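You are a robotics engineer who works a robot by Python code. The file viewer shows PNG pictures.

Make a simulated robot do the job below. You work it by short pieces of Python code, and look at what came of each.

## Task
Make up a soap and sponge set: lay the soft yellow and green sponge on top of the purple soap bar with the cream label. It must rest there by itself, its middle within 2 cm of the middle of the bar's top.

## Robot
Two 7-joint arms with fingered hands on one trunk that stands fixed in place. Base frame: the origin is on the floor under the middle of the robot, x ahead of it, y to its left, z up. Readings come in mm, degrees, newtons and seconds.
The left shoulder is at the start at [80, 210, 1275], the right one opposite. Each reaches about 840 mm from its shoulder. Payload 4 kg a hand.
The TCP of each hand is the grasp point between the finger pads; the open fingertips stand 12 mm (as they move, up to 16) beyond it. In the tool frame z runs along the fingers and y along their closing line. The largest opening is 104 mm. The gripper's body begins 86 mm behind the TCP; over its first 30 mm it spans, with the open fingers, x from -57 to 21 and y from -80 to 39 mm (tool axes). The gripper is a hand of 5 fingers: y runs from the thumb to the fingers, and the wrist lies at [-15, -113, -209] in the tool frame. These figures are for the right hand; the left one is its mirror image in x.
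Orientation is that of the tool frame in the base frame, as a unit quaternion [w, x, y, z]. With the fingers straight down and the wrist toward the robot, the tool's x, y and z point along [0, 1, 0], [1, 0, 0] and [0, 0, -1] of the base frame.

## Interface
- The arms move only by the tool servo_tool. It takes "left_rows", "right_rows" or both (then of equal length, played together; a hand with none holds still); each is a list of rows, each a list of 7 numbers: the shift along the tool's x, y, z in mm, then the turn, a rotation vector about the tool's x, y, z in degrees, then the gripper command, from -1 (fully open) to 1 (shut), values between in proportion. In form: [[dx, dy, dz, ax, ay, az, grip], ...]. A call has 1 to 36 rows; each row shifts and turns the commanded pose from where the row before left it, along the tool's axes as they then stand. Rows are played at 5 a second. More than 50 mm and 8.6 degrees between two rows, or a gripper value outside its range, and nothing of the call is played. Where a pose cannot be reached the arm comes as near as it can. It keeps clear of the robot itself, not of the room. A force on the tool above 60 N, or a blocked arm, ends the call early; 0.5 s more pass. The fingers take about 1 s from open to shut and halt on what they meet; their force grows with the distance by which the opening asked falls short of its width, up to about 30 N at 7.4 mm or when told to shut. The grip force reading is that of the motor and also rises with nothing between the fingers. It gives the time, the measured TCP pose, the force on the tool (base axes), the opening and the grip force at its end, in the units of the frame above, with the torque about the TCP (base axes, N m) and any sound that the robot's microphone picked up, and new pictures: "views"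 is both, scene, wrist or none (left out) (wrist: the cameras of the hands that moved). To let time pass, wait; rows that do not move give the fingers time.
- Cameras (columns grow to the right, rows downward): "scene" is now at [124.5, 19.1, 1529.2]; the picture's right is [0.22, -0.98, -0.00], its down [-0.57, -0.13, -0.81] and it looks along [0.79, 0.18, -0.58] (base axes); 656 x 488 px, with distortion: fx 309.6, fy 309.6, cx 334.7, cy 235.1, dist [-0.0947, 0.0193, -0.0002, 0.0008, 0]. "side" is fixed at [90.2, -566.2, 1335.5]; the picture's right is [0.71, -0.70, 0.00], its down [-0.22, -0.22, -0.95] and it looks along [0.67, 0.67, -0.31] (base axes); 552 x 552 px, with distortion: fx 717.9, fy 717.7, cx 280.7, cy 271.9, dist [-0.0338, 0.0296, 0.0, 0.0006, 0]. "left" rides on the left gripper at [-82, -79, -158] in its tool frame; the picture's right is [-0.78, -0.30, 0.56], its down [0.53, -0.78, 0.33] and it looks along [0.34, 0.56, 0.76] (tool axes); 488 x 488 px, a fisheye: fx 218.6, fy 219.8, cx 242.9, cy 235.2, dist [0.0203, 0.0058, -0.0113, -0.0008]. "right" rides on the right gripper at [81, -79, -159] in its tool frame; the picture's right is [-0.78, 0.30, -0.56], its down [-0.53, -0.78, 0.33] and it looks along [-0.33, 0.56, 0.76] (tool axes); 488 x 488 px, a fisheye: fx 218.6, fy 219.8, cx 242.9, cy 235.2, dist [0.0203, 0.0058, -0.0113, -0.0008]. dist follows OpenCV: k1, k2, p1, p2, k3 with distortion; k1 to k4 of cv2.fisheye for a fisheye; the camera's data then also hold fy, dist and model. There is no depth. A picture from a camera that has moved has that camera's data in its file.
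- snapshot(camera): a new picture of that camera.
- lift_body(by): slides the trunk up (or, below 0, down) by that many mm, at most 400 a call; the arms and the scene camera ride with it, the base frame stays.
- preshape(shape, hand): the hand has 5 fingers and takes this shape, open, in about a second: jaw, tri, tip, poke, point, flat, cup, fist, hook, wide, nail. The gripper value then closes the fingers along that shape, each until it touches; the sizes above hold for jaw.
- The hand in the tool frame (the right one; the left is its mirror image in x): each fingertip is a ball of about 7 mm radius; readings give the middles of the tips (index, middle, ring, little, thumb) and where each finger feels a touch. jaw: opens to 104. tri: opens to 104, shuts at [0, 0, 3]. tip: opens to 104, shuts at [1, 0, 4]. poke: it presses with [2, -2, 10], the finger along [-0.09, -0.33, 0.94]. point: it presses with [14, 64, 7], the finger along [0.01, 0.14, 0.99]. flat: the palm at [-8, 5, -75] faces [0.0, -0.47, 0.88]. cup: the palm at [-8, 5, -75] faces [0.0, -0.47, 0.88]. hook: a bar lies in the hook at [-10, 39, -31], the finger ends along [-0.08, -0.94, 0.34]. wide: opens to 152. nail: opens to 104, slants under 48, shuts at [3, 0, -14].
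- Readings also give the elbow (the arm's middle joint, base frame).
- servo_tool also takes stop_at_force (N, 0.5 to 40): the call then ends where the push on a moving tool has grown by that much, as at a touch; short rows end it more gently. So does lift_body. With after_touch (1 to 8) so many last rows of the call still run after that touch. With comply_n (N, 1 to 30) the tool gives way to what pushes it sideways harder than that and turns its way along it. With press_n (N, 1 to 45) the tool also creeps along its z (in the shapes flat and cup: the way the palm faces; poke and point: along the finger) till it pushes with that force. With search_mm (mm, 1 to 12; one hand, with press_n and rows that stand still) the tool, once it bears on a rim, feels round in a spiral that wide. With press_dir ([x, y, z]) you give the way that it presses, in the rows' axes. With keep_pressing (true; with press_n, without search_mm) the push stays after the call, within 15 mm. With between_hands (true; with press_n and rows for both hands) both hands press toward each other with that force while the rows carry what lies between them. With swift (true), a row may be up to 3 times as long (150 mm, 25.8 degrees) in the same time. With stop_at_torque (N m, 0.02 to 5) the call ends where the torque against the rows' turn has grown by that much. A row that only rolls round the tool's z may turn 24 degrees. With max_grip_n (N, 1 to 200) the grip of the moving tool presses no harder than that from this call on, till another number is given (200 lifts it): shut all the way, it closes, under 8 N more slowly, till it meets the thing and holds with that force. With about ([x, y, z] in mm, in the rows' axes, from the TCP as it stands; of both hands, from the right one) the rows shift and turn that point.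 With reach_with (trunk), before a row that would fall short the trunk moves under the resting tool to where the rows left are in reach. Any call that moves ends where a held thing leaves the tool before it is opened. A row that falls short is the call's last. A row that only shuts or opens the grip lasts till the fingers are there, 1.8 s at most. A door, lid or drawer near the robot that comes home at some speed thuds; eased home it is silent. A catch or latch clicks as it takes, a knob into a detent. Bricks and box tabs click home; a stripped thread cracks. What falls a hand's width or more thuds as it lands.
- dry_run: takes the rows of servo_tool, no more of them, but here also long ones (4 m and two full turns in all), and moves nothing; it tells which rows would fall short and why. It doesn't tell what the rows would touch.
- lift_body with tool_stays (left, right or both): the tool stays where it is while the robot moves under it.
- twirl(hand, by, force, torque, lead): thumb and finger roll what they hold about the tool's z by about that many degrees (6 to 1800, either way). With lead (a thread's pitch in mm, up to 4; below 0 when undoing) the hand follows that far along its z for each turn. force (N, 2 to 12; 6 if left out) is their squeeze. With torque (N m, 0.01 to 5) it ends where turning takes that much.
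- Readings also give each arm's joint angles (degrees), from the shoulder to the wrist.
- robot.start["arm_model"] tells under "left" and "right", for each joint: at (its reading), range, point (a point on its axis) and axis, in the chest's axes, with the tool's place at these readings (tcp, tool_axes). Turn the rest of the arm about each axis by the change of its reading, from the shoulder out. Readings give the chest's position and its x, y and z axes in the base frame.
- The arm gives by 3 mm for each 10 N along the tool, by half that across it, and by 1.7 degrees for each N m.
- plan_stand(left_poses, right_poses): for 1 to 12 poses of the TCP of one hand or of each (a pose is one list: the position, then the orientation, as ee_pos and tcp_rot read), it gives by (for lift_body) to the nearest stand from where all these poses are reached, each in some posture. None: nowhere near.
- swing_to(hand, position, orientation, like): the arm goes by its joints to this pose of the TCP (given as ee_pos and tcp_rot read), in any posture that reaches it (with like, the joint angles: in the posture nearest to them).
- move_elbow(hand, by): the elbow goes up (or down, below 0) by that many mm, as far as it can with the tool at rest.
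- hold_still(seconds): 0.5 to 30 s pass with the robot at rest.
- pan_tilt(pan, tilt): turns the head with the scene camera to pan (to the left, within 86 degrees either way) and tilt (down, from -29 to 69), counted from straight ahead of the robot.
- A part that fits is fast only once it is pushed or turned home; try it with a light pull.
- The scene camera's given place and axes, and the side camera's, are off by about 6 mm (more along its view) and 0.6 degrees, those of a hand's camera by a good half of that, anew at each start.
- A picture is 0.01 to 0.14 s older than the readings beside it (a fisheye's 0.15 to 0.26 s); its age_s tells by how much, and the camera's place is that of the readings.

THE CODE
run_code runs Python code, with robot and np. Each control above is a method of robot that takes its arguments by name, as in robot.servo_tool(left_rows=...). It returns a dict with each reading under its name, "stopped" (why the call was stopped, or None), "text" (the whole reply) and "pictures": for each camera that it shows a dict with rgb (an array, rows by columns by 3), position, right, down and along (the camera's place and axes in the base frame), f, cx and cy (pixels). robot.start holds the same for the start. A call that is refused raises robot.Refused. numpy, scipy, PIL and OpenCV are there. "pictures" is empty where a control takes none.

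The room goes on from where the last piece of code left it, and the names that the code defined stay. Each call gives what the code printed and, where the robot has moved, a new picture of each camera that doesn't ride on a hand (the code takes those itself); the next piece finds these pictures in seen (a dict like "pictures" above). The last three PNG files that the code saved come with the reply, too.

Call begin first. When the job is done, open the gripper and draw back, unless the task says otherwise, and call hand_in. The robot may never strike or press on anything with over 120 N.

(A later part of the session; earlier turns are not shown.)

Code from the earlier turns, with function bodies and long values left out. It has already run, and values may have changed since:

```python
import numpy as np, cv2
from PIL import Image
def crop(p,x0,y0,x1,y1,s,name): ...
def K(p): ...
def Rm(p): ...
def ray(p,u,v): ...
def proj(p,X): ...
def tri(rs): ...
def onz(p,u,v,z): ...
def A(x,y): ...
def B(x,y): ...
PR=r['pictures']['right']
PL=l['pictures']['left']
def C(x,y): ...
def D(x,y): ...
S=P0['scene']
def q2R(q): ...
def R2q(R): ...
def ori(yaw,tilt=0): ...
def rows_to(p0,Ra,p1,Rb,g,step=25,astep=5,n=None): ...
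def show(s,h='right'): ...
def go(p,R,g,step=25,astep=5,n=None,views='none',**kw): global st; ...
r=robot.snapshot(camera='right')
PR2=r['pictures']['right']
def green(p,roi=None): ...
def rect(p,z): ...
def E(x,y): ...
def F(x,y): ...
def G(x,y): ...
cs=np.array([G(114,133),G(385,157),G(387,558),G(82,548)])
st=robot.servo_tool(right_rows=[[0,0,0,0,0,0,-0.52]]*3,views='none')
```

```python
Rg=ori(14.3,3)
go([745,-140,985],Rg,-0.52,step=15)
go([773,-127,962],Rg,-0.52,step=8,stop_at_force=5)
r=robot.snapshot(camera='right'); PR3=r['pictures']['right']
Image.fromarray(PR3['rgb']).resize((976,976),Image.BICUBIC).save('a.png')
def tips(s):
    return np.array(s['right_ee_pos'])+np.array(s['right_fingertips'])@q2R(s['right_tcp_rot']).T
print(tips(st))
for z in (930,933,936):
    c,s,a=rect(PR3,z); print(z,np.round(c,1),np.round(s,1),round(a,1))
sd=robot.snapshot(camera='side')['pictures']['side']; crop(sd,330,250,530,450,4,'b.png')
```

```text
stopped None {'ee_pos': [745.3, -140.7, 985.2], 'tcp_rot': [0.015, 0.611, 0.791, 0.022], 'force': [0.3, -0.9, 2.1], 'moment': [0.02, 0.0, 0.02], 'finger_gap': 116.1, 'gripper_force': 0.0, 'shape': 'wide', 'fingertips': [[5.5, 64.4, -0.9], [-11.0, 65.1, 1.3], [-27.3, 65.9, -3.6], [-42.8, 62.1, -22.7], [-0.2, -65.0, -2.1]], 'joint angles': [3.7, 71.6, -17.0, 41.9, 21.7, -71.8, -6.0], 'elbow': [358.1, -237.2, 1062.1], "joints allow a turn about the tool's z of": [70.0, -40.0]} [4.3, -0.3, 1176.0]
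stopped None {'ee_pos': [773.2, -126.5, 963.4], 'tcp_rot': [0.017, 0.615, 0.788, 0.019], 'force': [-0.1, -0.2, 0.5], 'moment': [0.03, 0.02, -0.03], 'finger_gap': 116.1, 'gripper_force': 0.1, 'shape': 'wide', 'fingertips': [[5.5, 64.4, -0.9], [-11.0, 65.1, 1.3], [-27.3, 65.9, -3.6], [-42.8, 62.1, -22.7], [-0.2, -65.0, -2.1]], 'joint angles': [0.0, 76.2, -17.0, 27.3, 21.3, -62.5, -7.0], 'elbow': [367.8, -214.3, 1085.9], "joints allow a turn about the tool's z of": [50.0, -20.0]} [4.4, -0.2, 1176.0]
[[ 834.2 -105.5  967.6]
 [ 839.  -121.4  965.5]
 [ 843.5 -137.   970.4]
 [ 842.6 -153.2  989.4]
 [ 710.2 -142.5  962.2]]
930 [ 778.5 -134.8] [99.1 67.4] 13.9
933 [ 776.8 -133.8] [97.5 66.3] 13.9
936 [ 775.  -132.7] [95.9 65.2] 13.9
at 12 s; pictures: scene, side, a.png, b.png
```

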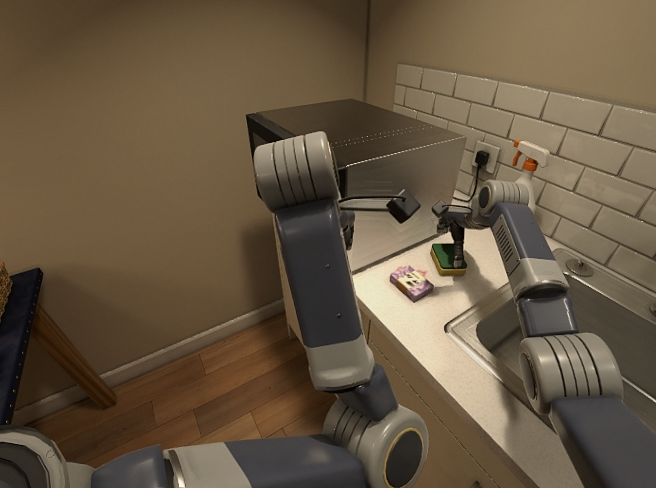

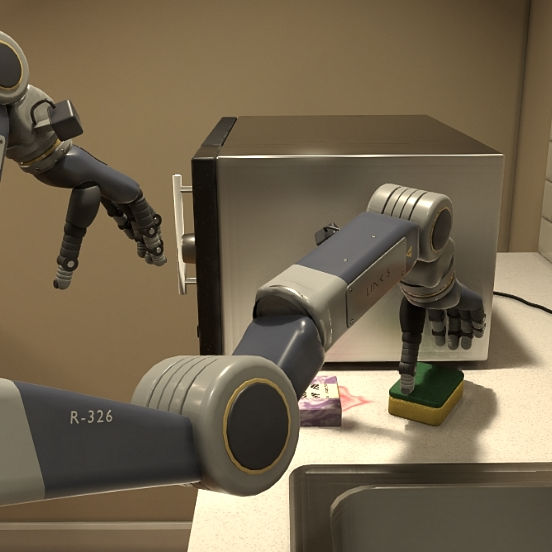

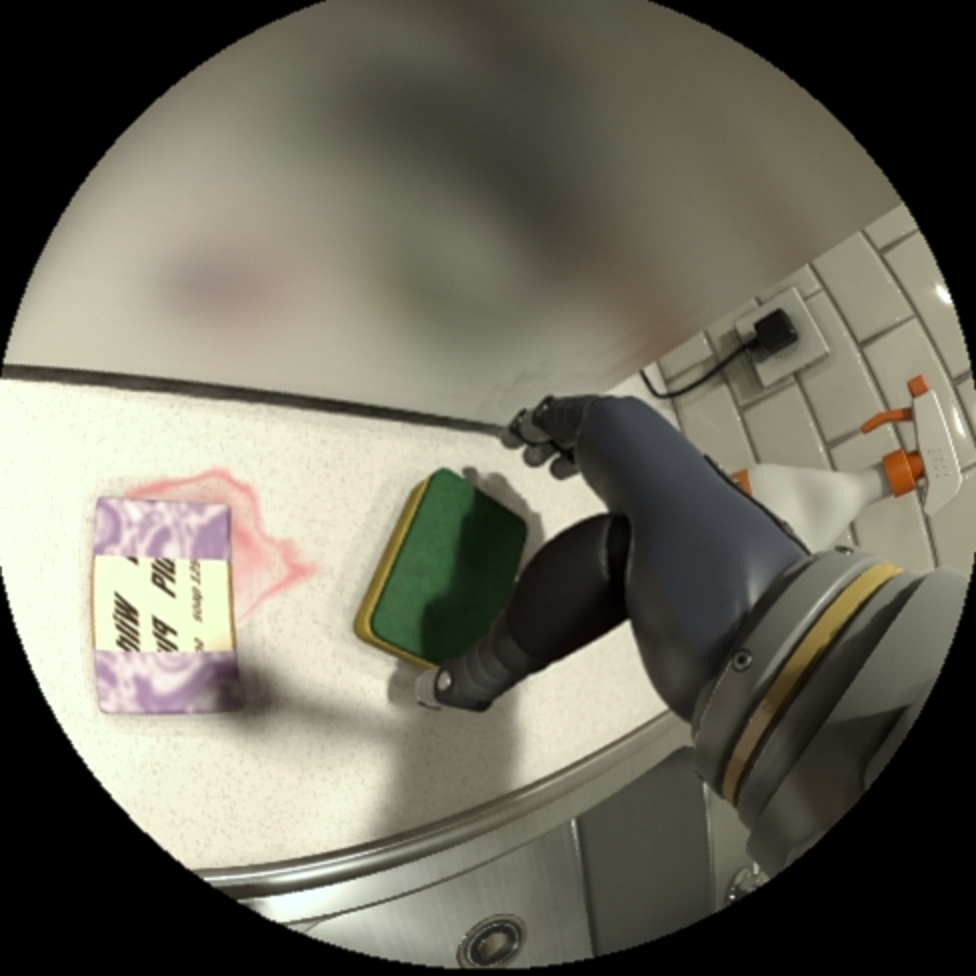

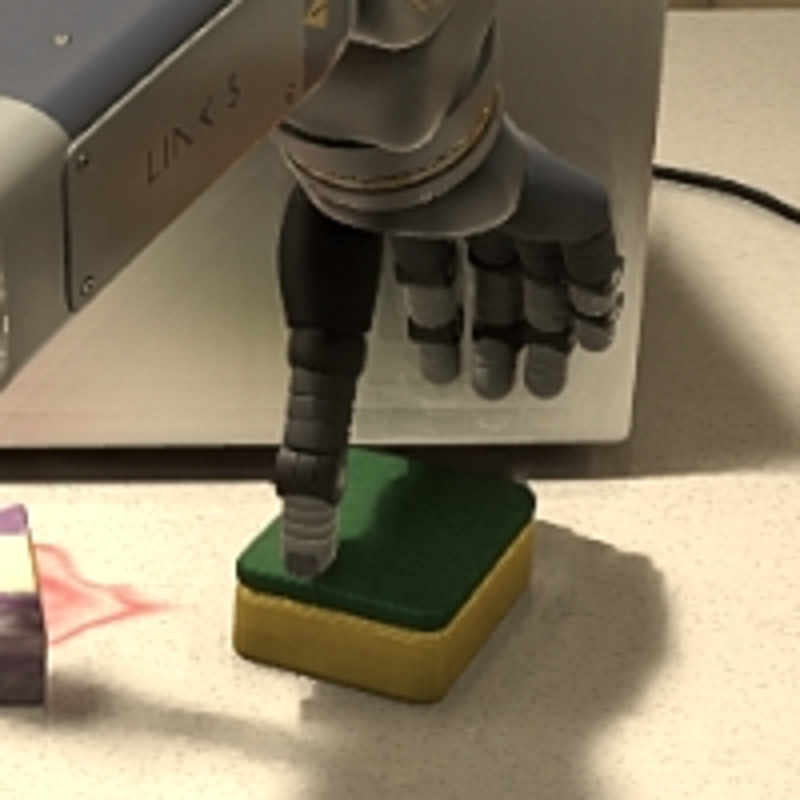

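```python
def overlay(p,X,box,s,name):
    x0,y0,x1,y1=box
    im=cv2.resize(p['rgb'][y0:y1,x0:x1],None,fx=s,fy=s,interpolation=cv2.INTER_CUBIC)
    im=(255*(im/255.)**0.7).astype(np.uint8)
    for x in np.atleast_2d(X):
        u,v=proj(p,x)[0]; rad=7*p['f']/np.linalg.norm(x-p['position'])*s
        cv2.circle(im,(int((u-x0+.5)*s),int((v-y0+.5)*s)),int(rad),(255,0,0),1)
    Image.fromarray(im).save(name)
T=tips(st)
overlay(PR3,T,(160,180,320,370),5,'a.png');overlay(sd,T,(370,290,510,430),6,'b.png');overlay(seen['scene'],T,(410,190,490,290),9,'c.png')
```

```text
at 12 s; pictures: a.png, b.png, c.png
```

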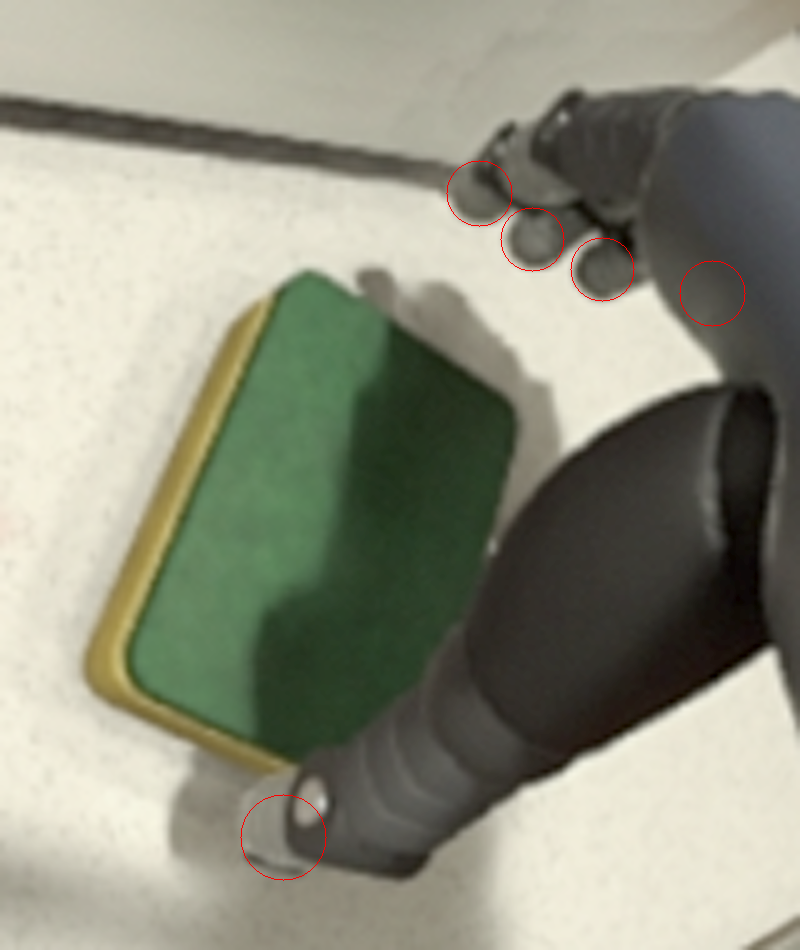

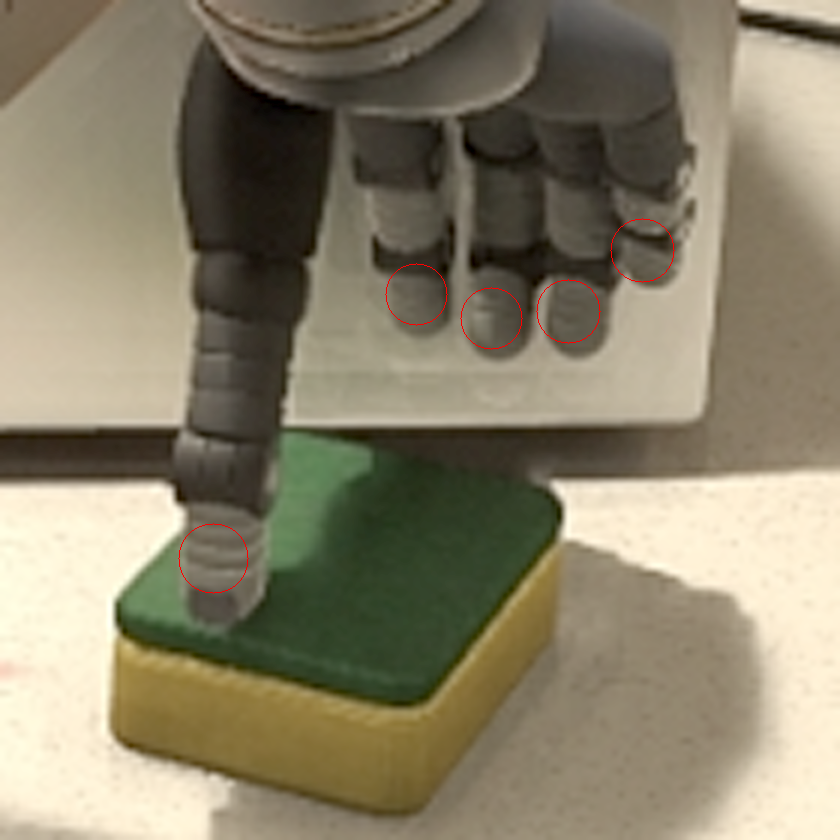

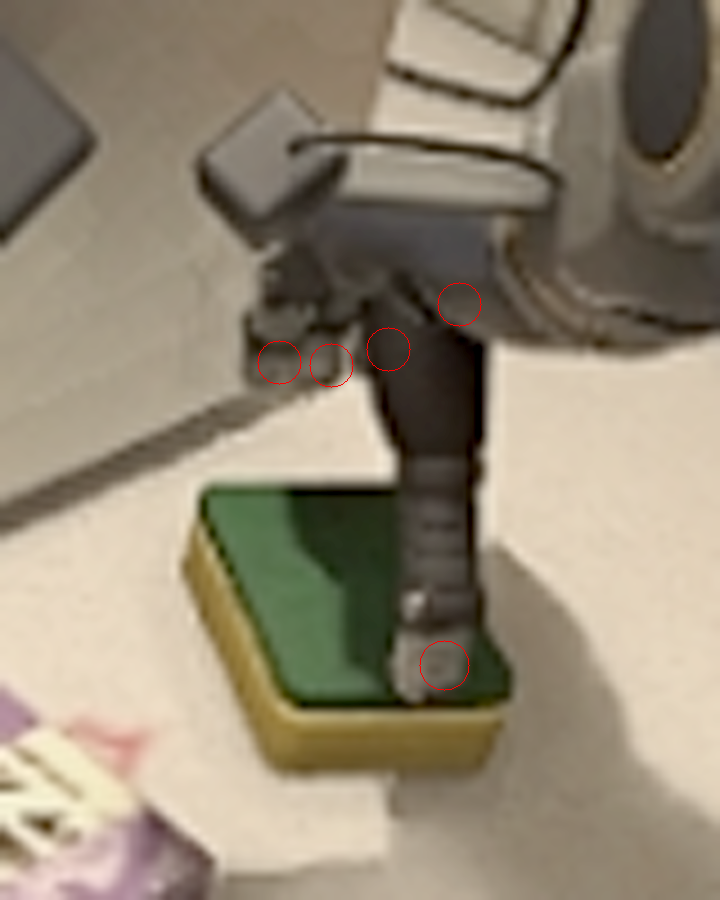

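```python
go([772.5,-127.5,925],Rg,-0.52,step=5,stop_at_force=3)
print(st['text']); print(tips(st))
def look():
    global PRn,sd
    PRn=robot.snapshot(camera='right')['pictures']['right']
    sd=robot.snapshot(camera='side')['pictures']['side']
    Image.fromarray(PRn['rgb']).resize((976,976),Image.BICUBIC).save('a.png')
    crop(sd,260,270,530,450,4,'b.png')
look()
```

```text
stopped None {'ee_pos': [771.7, -128.1, 923.4], 'tcp_rot': [0.018, 0.614, 0.789, 0.019], 'force': [-0.1, 0.3, -0.4], 'moment': [-0.03, 0.02, 0.0], 'finger_gap': 116.1, 'gripper_force': 0.2, 'shape': 'wide', 'fingertips': [[5.5, 64.4, -0.9], [-11.0, 65.1, 1.3], [-27.3, 65.9, -3.6], [-42.8, 62.1, -22.7], [-0.2, -65.0, -2.1]], 'joint angles': [0.0, 72.6, -16.9, 26.7, 21.1, -58.4, -7.8], 'elbow': [359.3, -216.4, 1067.8], "joints allow a turn about the tool's z of": [50.0, -20.0]} [4.4, -0.2, 1176.0]
t: 13.9
left_ee_pos: [488.4, 96.8, 1098.2]
left_tcp_rot: [-0.001, 0.707, 0.707, 0.0]
left_force: [-0.1, -0.3, 0.0]
left_moment: [0.01, -0.01, 0.02]
left_finger_gap: 103.8
left_gripper_force: 0.0
left_shape: jaw
left_fingertips: [[-5.6, 58.2, 2.4], [10.6, 59.0, 3.7], [27.9, 60.7, 0.2], [42.6, 57.0, -19.5], [0.2, -58.3, 2.1]]
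left_joint angles: [-46.0, 68.7, 32.2, 104.5, -49.1, -115.5, -20.3]
left_elbow: [262.1, 4.1, 1050.8]
right_ee_pos: [771.7, -128.1, 923.4]
right_tcp_rot: [0.018, 0.614, 0.789, 0.019]
right_force: [-0.1, 0.3, -0.4]
right_moment: [-0.03, 0.02, 0.0]
right_finger_gap: 116.1
right_gripper_force: 0.2
right_shape: wide
right_fingertips: [[5.5, 64.4, -0.9], [-11.0, 65.1, 1.3], [-27.3, 65.9, -3.6], [-42.8, 62.1, -22.7], [-0.2, -65.0, -2.1]]
right_joint angles: [0.0, 72.6, -16.9, 26.7, 21.1, -58.4, -7.8]
right_elbow: [359.3, -216.4, 1067.8]
right joints allow a turn about the tool's z of: [50.0, -20.0]
trunk travel left (down, up): [-550.0, 290.0]
chest position: [4.4, -0.2, 1176.0]
chest axes: [[1.0, 0.0, -0.0034], [0.0, 1.0, 0.0005], [0.0034, -0.0005, 1.0]]
head pan, tilt: [12.7, 35.6]
[[ 832.6 -107.   927.6]
 [ 837.5 -122.8  925.5]
 [ 842.  -138.4  930.6]
 [ 841.1 -154.5  949.5]
 [ 708.7 -144.3  922.1]]
at 14 s; pictures: scene, side, a.png, b.png
```

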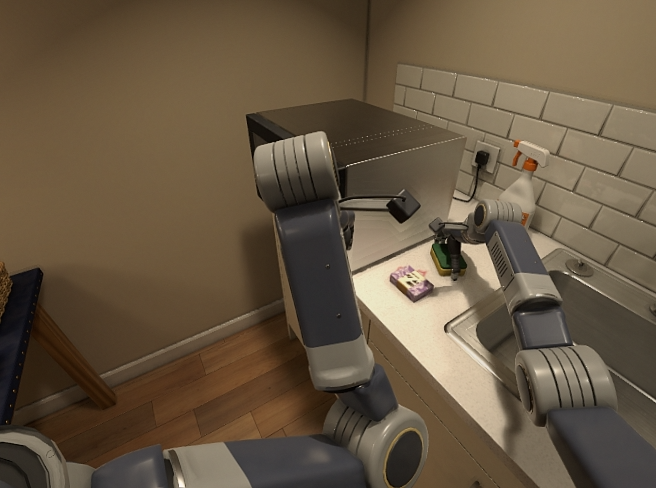

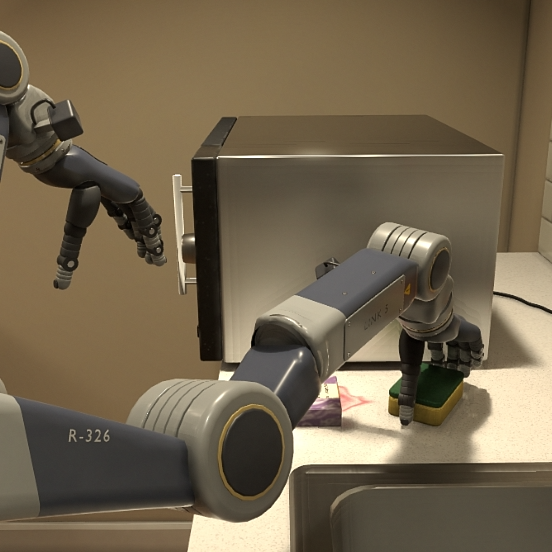

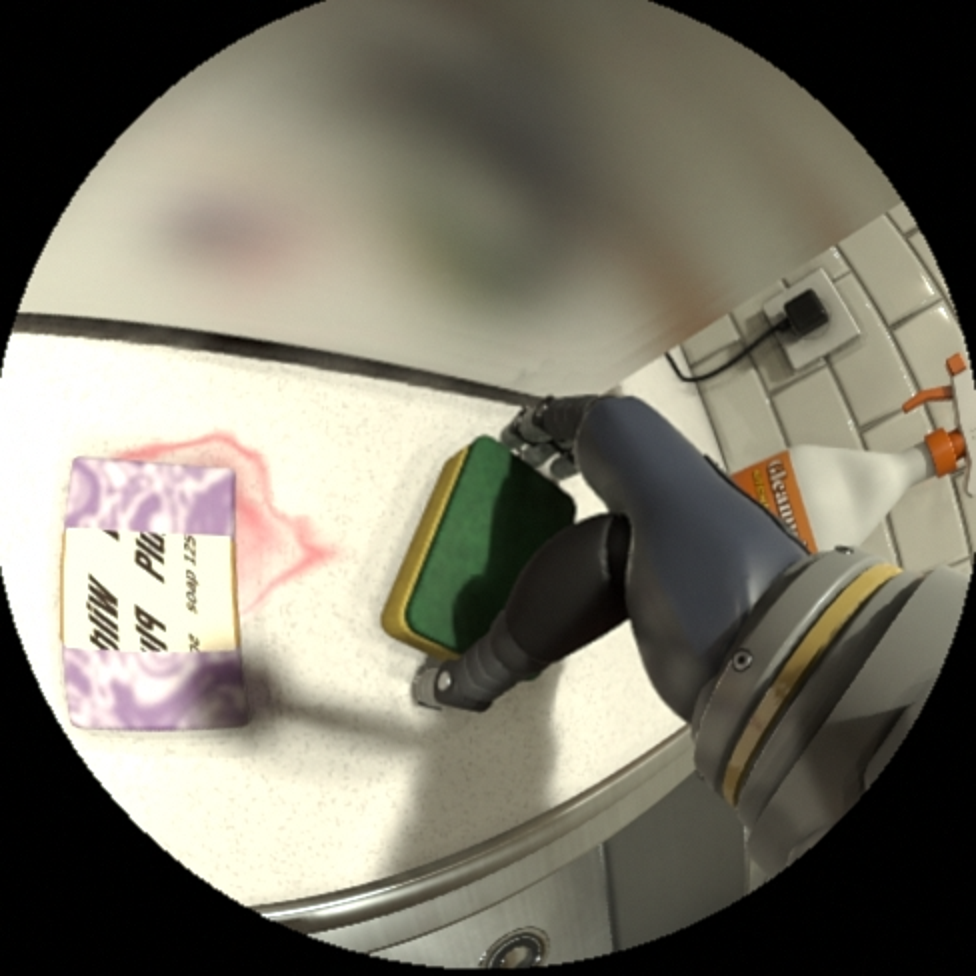

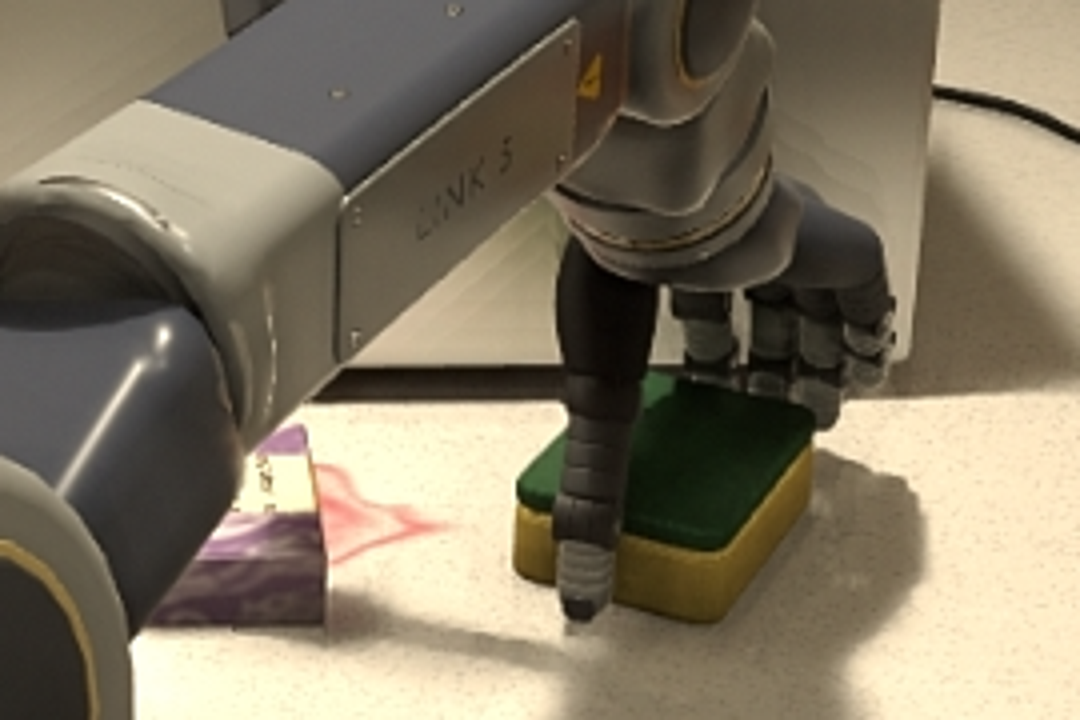

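```python
st=robot.servo_tool(right_rows=[[0,0.5,-2,0,0,0,-0.52],[0,0,0,0,0,0,-0.52]],views='none'); show(st)
st=robot.servo_tool(right_rows=[[0,0,0,0,0,0,1]]*4,max_grip_n=4,views='none'); show(st)
print([l for l in st['text'].split('\n') if not l.startswith('left')]); print(tips(st))
look()
```

```text
stopped None {'ee_pos': [773.9, -128.4, 925.5], 'tcp_rot': [0.017, 0.614, 0.789, 0.019], 'force': [0.8, 0.5, 0.1], 'moment': [-0.01, 0.02, 0.01], 'finger_gap': 116.1, 'gripper_force': 0.2, 'shape': 'wide', 'fingertips': [[5.5, 64.4, -0.9], [-11.0, 65.1, 1.3], [-27.3, 65.9, -3.6], [-42.8, 62.1, -22.7], [-0.2, -65.0, -2.1]], 'joint angles': [0.0, 72.8, -16.9, 26.6, 21.0, -58.5, -7.8], 'elbow': [358.6, -215.9, 1068.3], "joints allow a turn about the tool's z of": [50.0, -20.0]} [4.4, -0.2, 1176.0]
stopped None {'ee_pos': [770.9, -129.4, 925.9], 'tcp_rot': [0.018, 0.613, 0.789, 0.022], 'force': [-0.3, -0.5, -0.1], 'mean force': [0.01, 0.0, 0.73], 'moment': [0.0, 0.03, -0.03], 'finger_gap': 83.9, 'gripper_force': 0.0, 'shape': 'wide', 'fingertips': [[6.1, 38.0, 4.6], [-11.4, 39.7, 4.3], [-27.8, 36.9, -0.1], [-43.6, 59.0, -21.4], [-0.1, -63.0, 0.1]], 'joint angles': [0.2, 72.5, -16.8, 27.3, 21.1, -58.5, -7.8], 'elbow': [359.2, -217.6, 1067.2], "joints allow a turn about the tool's z of": [50.0, -20.0]} [4.2, -0.3, 1176.0]
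['t: 16.4', 'right_ee_pos: [770.9, -129.4, 925.9]', 'right_tcp_rot: [0.018, 0.613, 0.789, 0.022]', 'right_force: [-0.3, -0.5, -0.1]', 'right_mean force: [0.01, 0.0, 0.73]', 'right_moment: [0.0, 0.03, -0.03]', 'right_finger_gap: 83.9', 'right_gripper_force: 0.0', 'right_shape: wide', 'right_fingertips: [[6.1, 38.0, 4.6], [-11.4, 39.7, 4.3], [-27.8, 36.9, -0.1], [-43.6, 59.0, -21.4], [-0.1, -63.0, 0.1]]', 'right_joint angles: [0.2, 72.5, -16.8, 27.3, 21.1, -58.5, -7.8]', 'right_elbow: [359.2, -217.6, 1067.2]', "right joints allow a turn about the tool's z of: [50.0, -20.0]", 'trunk travel left (down, up): [-550.0, 290.0]', 'chest position: [4.2, -0.3, 1176.0]', 'chest axes: [[1.0, 0.0, -0.0032], [0.0, 1.0, 0.0006], [0.0032, -0.0006, 1.0]]', 'head pan, tilt: [12.7, 35.6]']
[[ 806.4 -114.1  923.5]
 [ 812.4 -130.6  923.9]
 [ 813.5 -147.2  928.1]
 [ 837.6 -157.4  950.7]
 [ 710.  -145.   922.2]]
at 16 s; pictures: scene, side, a.png, b.png
```

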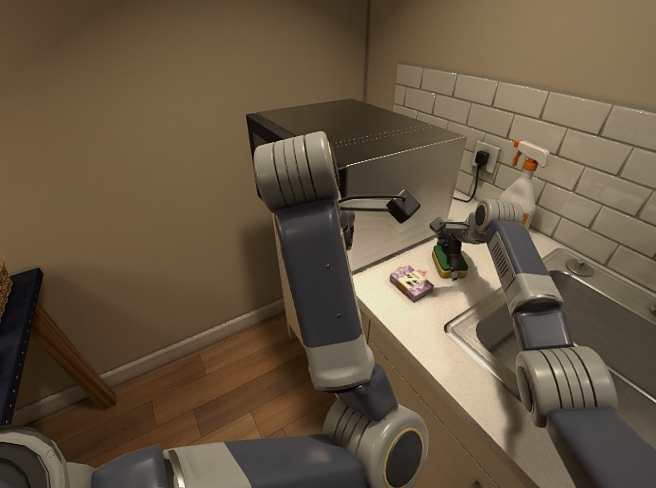

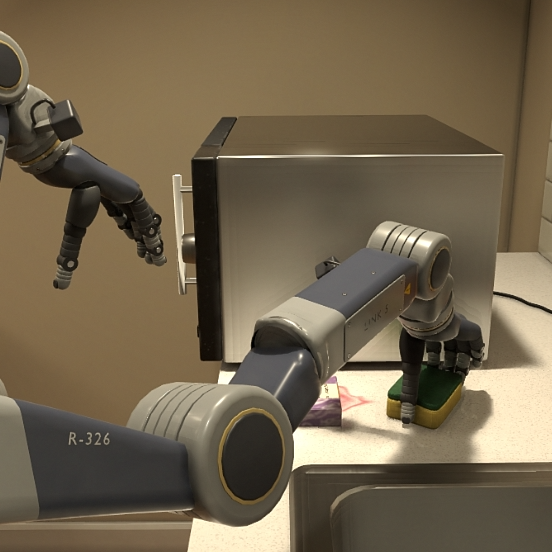

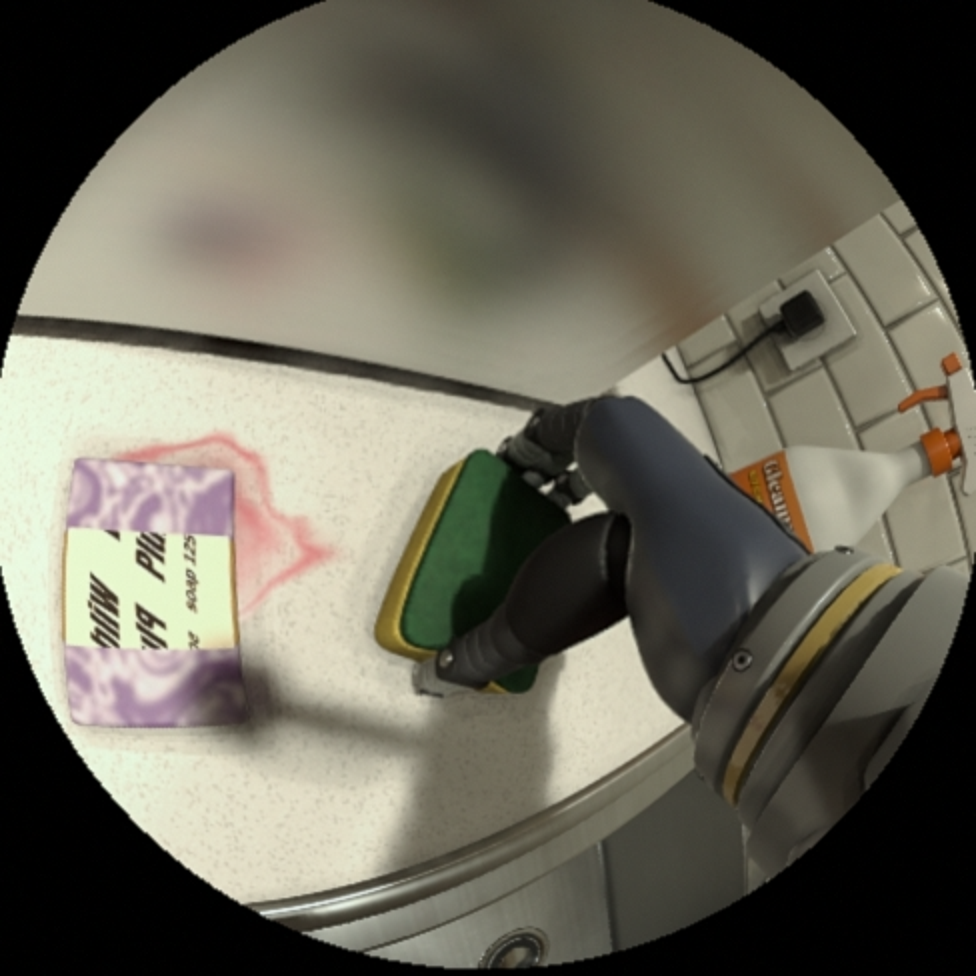

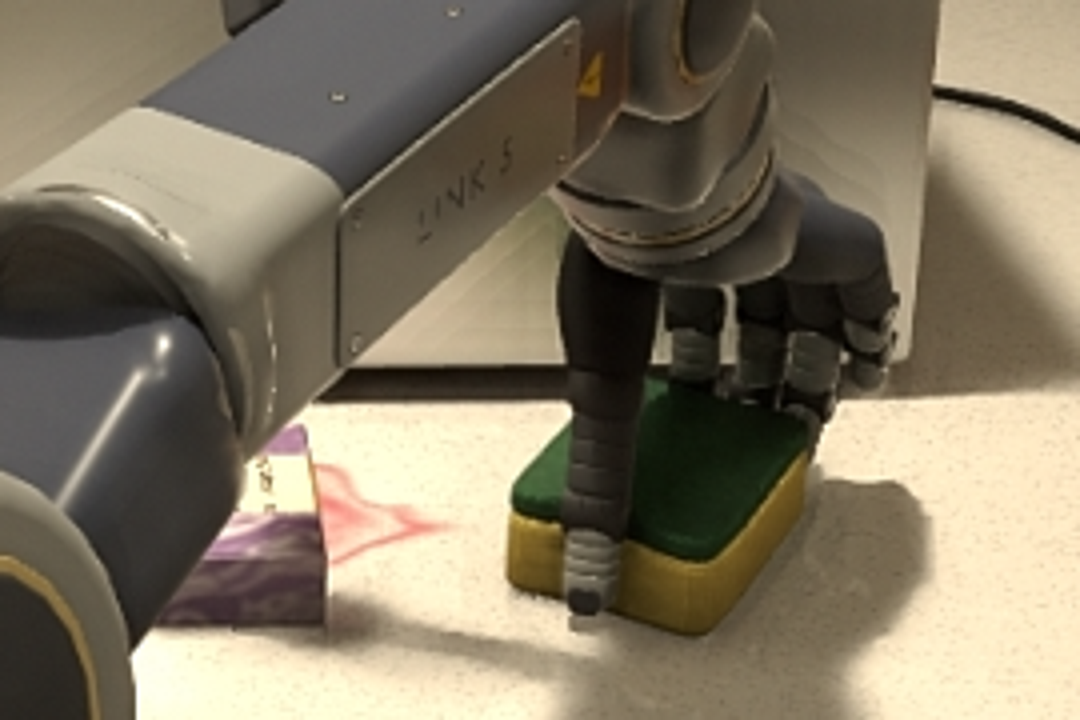

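```python
st=robot.hold_still(seconds=1.0)
print([l for l in st['text'].split('\n') if not l.startswith('left')]); print(tips(st))
look()
```

```text
['t: 17.4', 'right_ee_pos: [771.1, -129.0, 926.2]', 'right_tcp_rot: [0.018, 0.613, 0.789, 0.022]', 'right_force: [0.3, 0.1, -0.4]', 'right_mean force: [0.4, 0.22, 0.24]', 'right_moment: [0.02, 0.02, -0.02]', 'right_finger_gap: 73.0', 'right_gripper_force: 0.1', 'right_shape: wide', 'right_fingertips: [[6.4, 30.0, 5.1], [-10.8, 28.3, 5.1], [-27.9, 26.4, 1.6], [-43.6, 59.0, -21.4], [1.1, -64.6, -0.3]]', 'right_joint angles: [0.2, 72.5, -16.8, 27.2, 21.1, -58.4, -7.8]', 'right_elbow: [361.3, -218.2, 1068.1]', 'trunk travel left (down, up): [-550.0, 290.0]', 'chest position: [4.3, -0.2, 1176.0]', 'chest axes: [[1.0, 0.0, -0.0033], [0.0, 1.0, 0.0005], [0.0033, -0.0005, 1.0]]', 'head pan, tilt: [12.7, 35.6]']
[[ 798.8 -115.3  922.8]
 [ 801.4 -132.4  922.7]
 [ 803.6 -149.5  926.1]
 [ 837.8 -157.   951. ]
 [ 708.3 -143.9  922.8]]
at 18 s; pictures: scene, side, a.png, b.png
```

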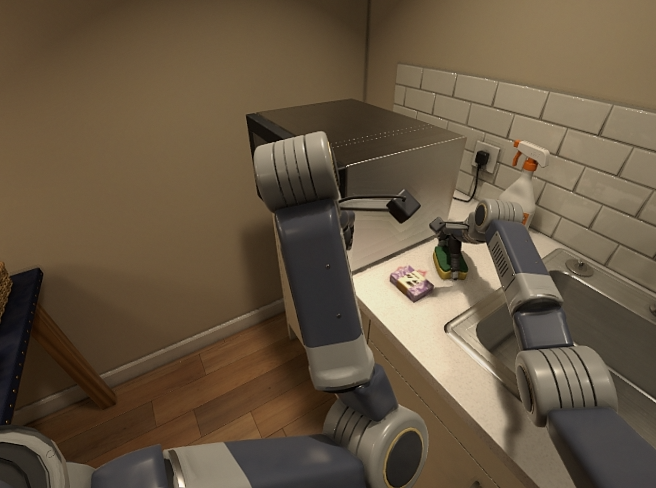

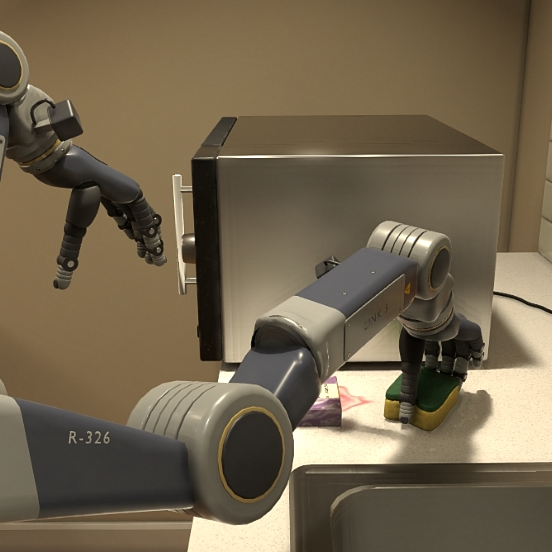

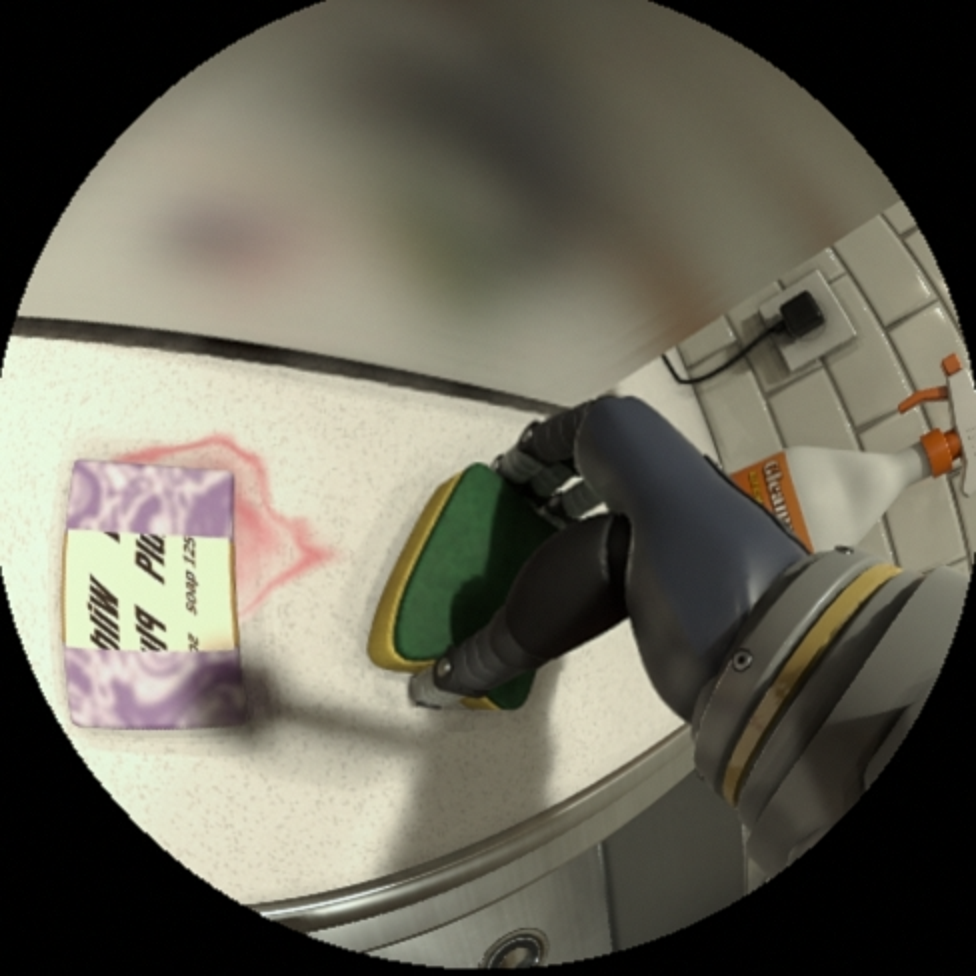

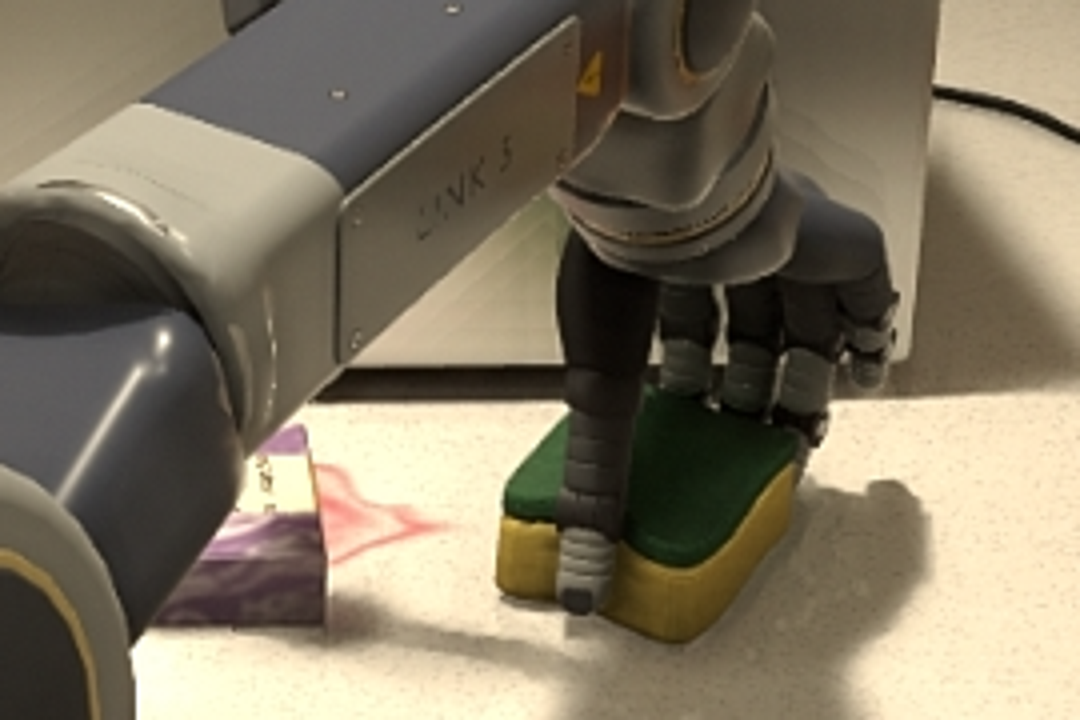

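```python
gh=1-2*78/152
st=robot.servo_tool(right_rows=[[0,0,0,0,0,0,gh]]*5,views='none')
def rep(): print([l for l in st['text'].split('\n') if not l.startswith(('left','chest','head','trunk'))]); print(tips(st))
rep()
st=robot.hold_still(seconds=1.0); rep()
look()
```

```text
['t: 19.5', 'right_ee_pos: [771.2, -129.0, 926.0]', 'right_tcp_rot: [0.018, 0.613, 0.789, 0.022]', 'right_force: [-0.2, 1.1, 0.3]', 'right_mean force: [0.04, -0.04, 0.01]', 'right_moment: [-0.02, 0.0, 0.0]', 'right_finger_gap: 71.7', 'right_gripper_force: 0.6', 'right_shape: wide', 'right_fingertips: [[6.7, 59.6, 1.7], [-11.3, 47.7, 4.2], [-28.0, 49.2, -0.1], [-42.7, 48.3, -14.7], [1.1, -35.2, 2.7]]', 'right_joint angles: [0.2, 72.5, -16.8, 27.3, 21.1, -58.4, -7.8]', 'right_elbow: [358.7, -214.8, 1062.9]', "right joints allow a turn about the tool's z of: [50.0, -20.0]"]
[[ 827.3 -107.8  927.7]
 [ 820.4 -128.1  924.5]
 [ 825.7 -144.   928.9]
 [ 827.7 -158.6  943.5]
 [ 737.  -136.6  921.3]]
['t: 20.5', 'right_ee_pos: [771.2, -129.0, 926.0]', 'right_tcp_rot: [0.018, 0.613, 0.789, 0.022]', 'right_force: [0.2, -0.1, 0.1]', 'right_mean force: [-0.2, 0.06, 0.21]', 'right_moment: [0.0, -0.03, 0.03]', 'right_finger_gap: 76.0', 'right_gripper_force: 0.2', 'right_shape: wide', 'right_fingertips: [[6.7, 59.6, 1.7], [-11.3, 47.7, 4.2], [-28.0, 49.2, -0.1], [-42.7, 48.3, -14.7], [1.3, -35.6, 3.5]]', 'right_joint angles: [0.2, 72.5, -16.8, 27.2, 21.1, -58.4, -7.8]', 'right_elbow: [358.7, -214.8, 1062.9]']
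[[ 827.3 -107.8  927.7]
 [ 820.4 -128.1  924.5]
 [ 825.7 -144.   928.9]
 [ 827.7 -158.6  943.5]
 [ 736.6 -136.5  920.5]]
at 21 s; pictures: scene, side, a.png, b.png
```

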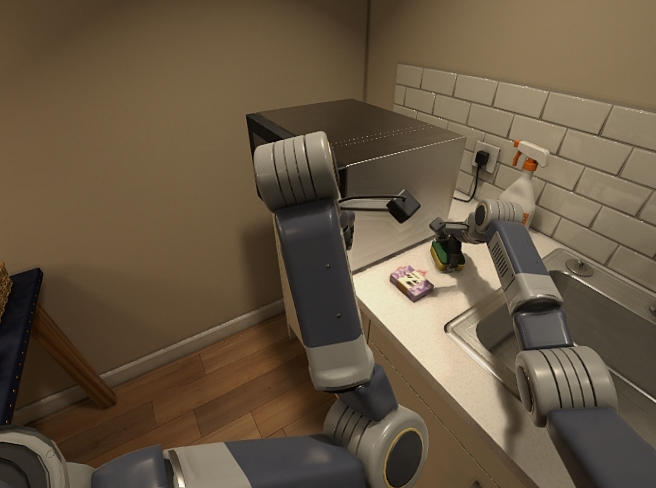

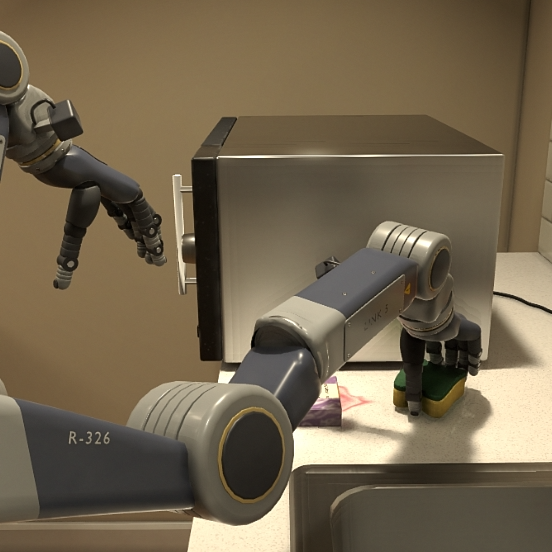

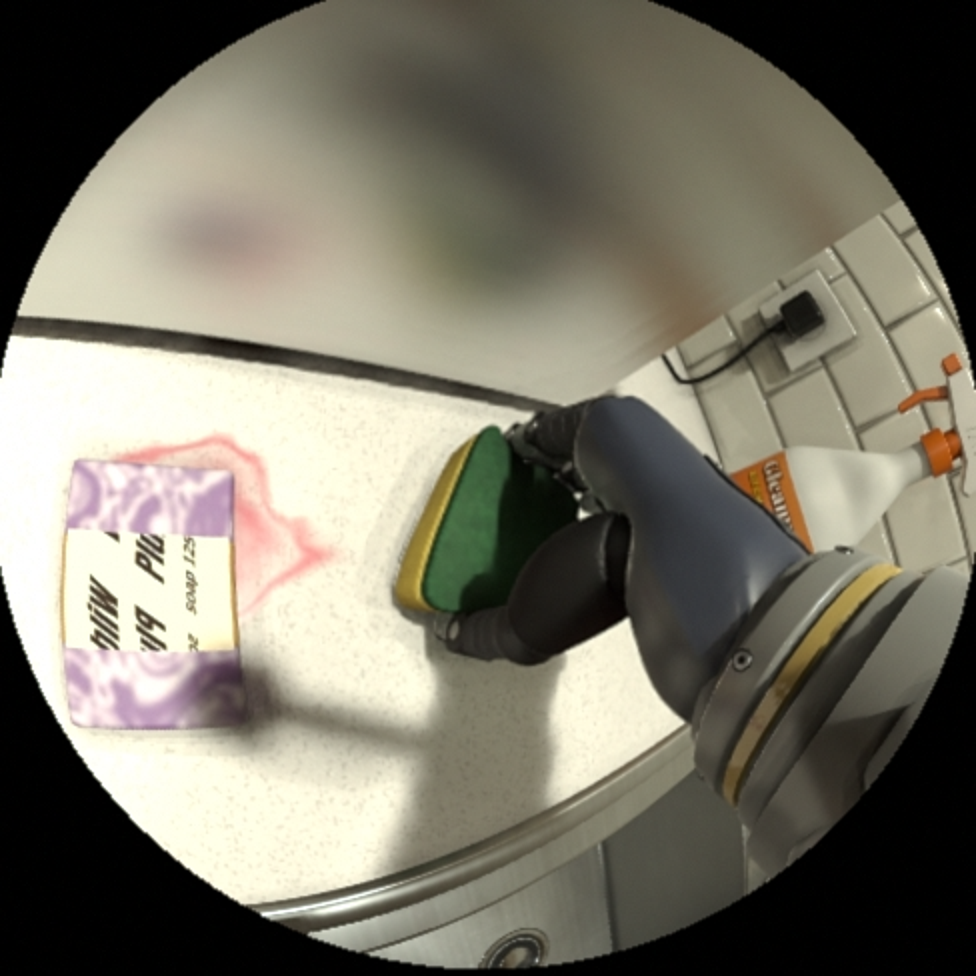

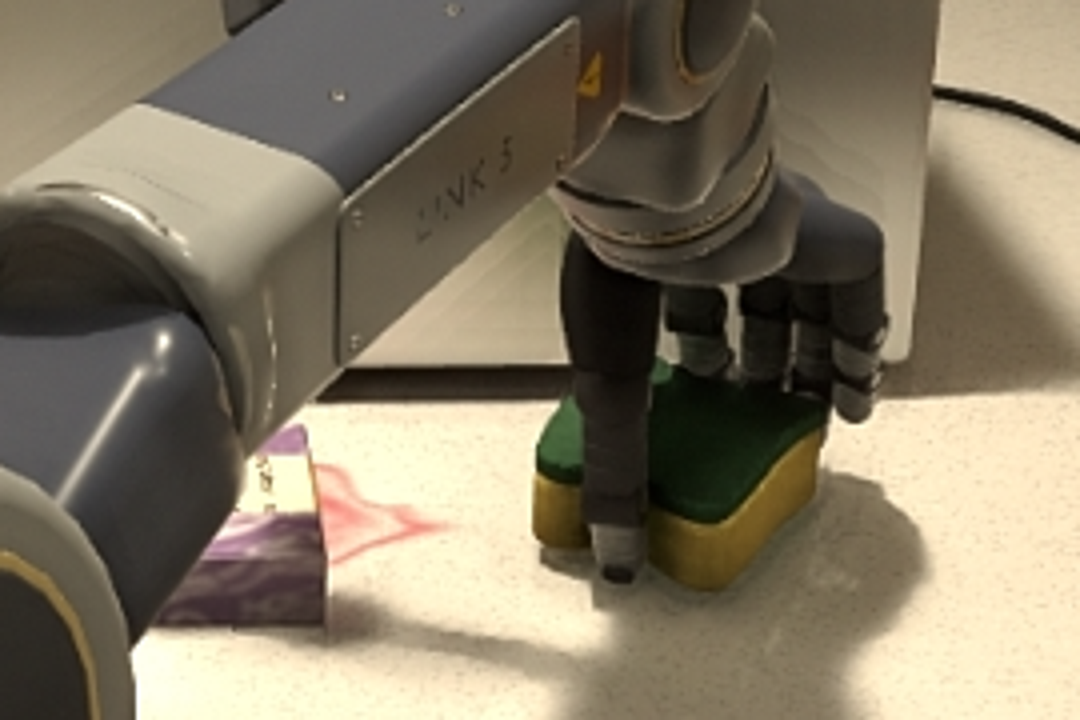

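```python
go([766,-133,955],q2R(st['right_tcp_rot']),gh,step=5); rep()
look()
```

```text
stopped None {'ee_pos': [767.2, -132.6, 954.9], 'tcp_rot': [0.018, 0.613, 0.789, 0.022], 'force': [0.7, -0.3, 1.0], 'moment': [-0.05, 0.02, 0.02], 'finger_gap': 76.0, 'gripper_force': 0.4, 'shape': 'wide', 'fingertips': [[6.7, 59.6, 1.7], [-11.3, 47.7, 4.2], [-28.0, 49.2, -0.1], [-42.7, 48.3, -14.7], [1.3, -35.6, 3.5]], 'joint angles': [1.1, 73.2, -16.7, 31.7, 20.8, -63.4, -6.9], 'elbow': [362.9, -223.6, 1070.3], "joints allow a turn about the tool's z of": [50.0, -20.0]} [4.3, -0.3, 1176.0]
['t: 22.3', 'right_ee_pos: [767.2, -132.6, 954.9]', 'right_tcp_rot: [0.018, 0.613, 0.789, 0.022]', 'right_force: [0.7, -0.3, 1.0]', 'right_moment: [-0.05, 0.02, 0.02]', 'right_finger_gap: 76.0', 'right_gripper_force: 0.4', 'right_shape: wide', 'right_fingertips: [[6.7, 59.6, 1.7], [-11.3, 47.7, 4.2], [-28.0, 49.2, -0.1], [-42.7, 48.3, -14.7], [1.3, -35.6, 3.5]]', 'right_joint angles: [1.1, 73.2, -16.7, 31.7, 20.8, -63.4, -6.9]', 'right_elbow: [362.9, -223.6, 1070.3]', "right joints allow a turn about the tool's z of: [50.0, -20.0]"]
[[ 823.3 -111.4  956.6]
 [ 816.4 -131.7  953.4]
 [ 821.7 -147.6  957.8]
 [ 823.7 -162.2  972.4]
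 [ 732.6 -140.1  949.4]]
at 22 s; pictures: scene, side, a.png, b.png
```

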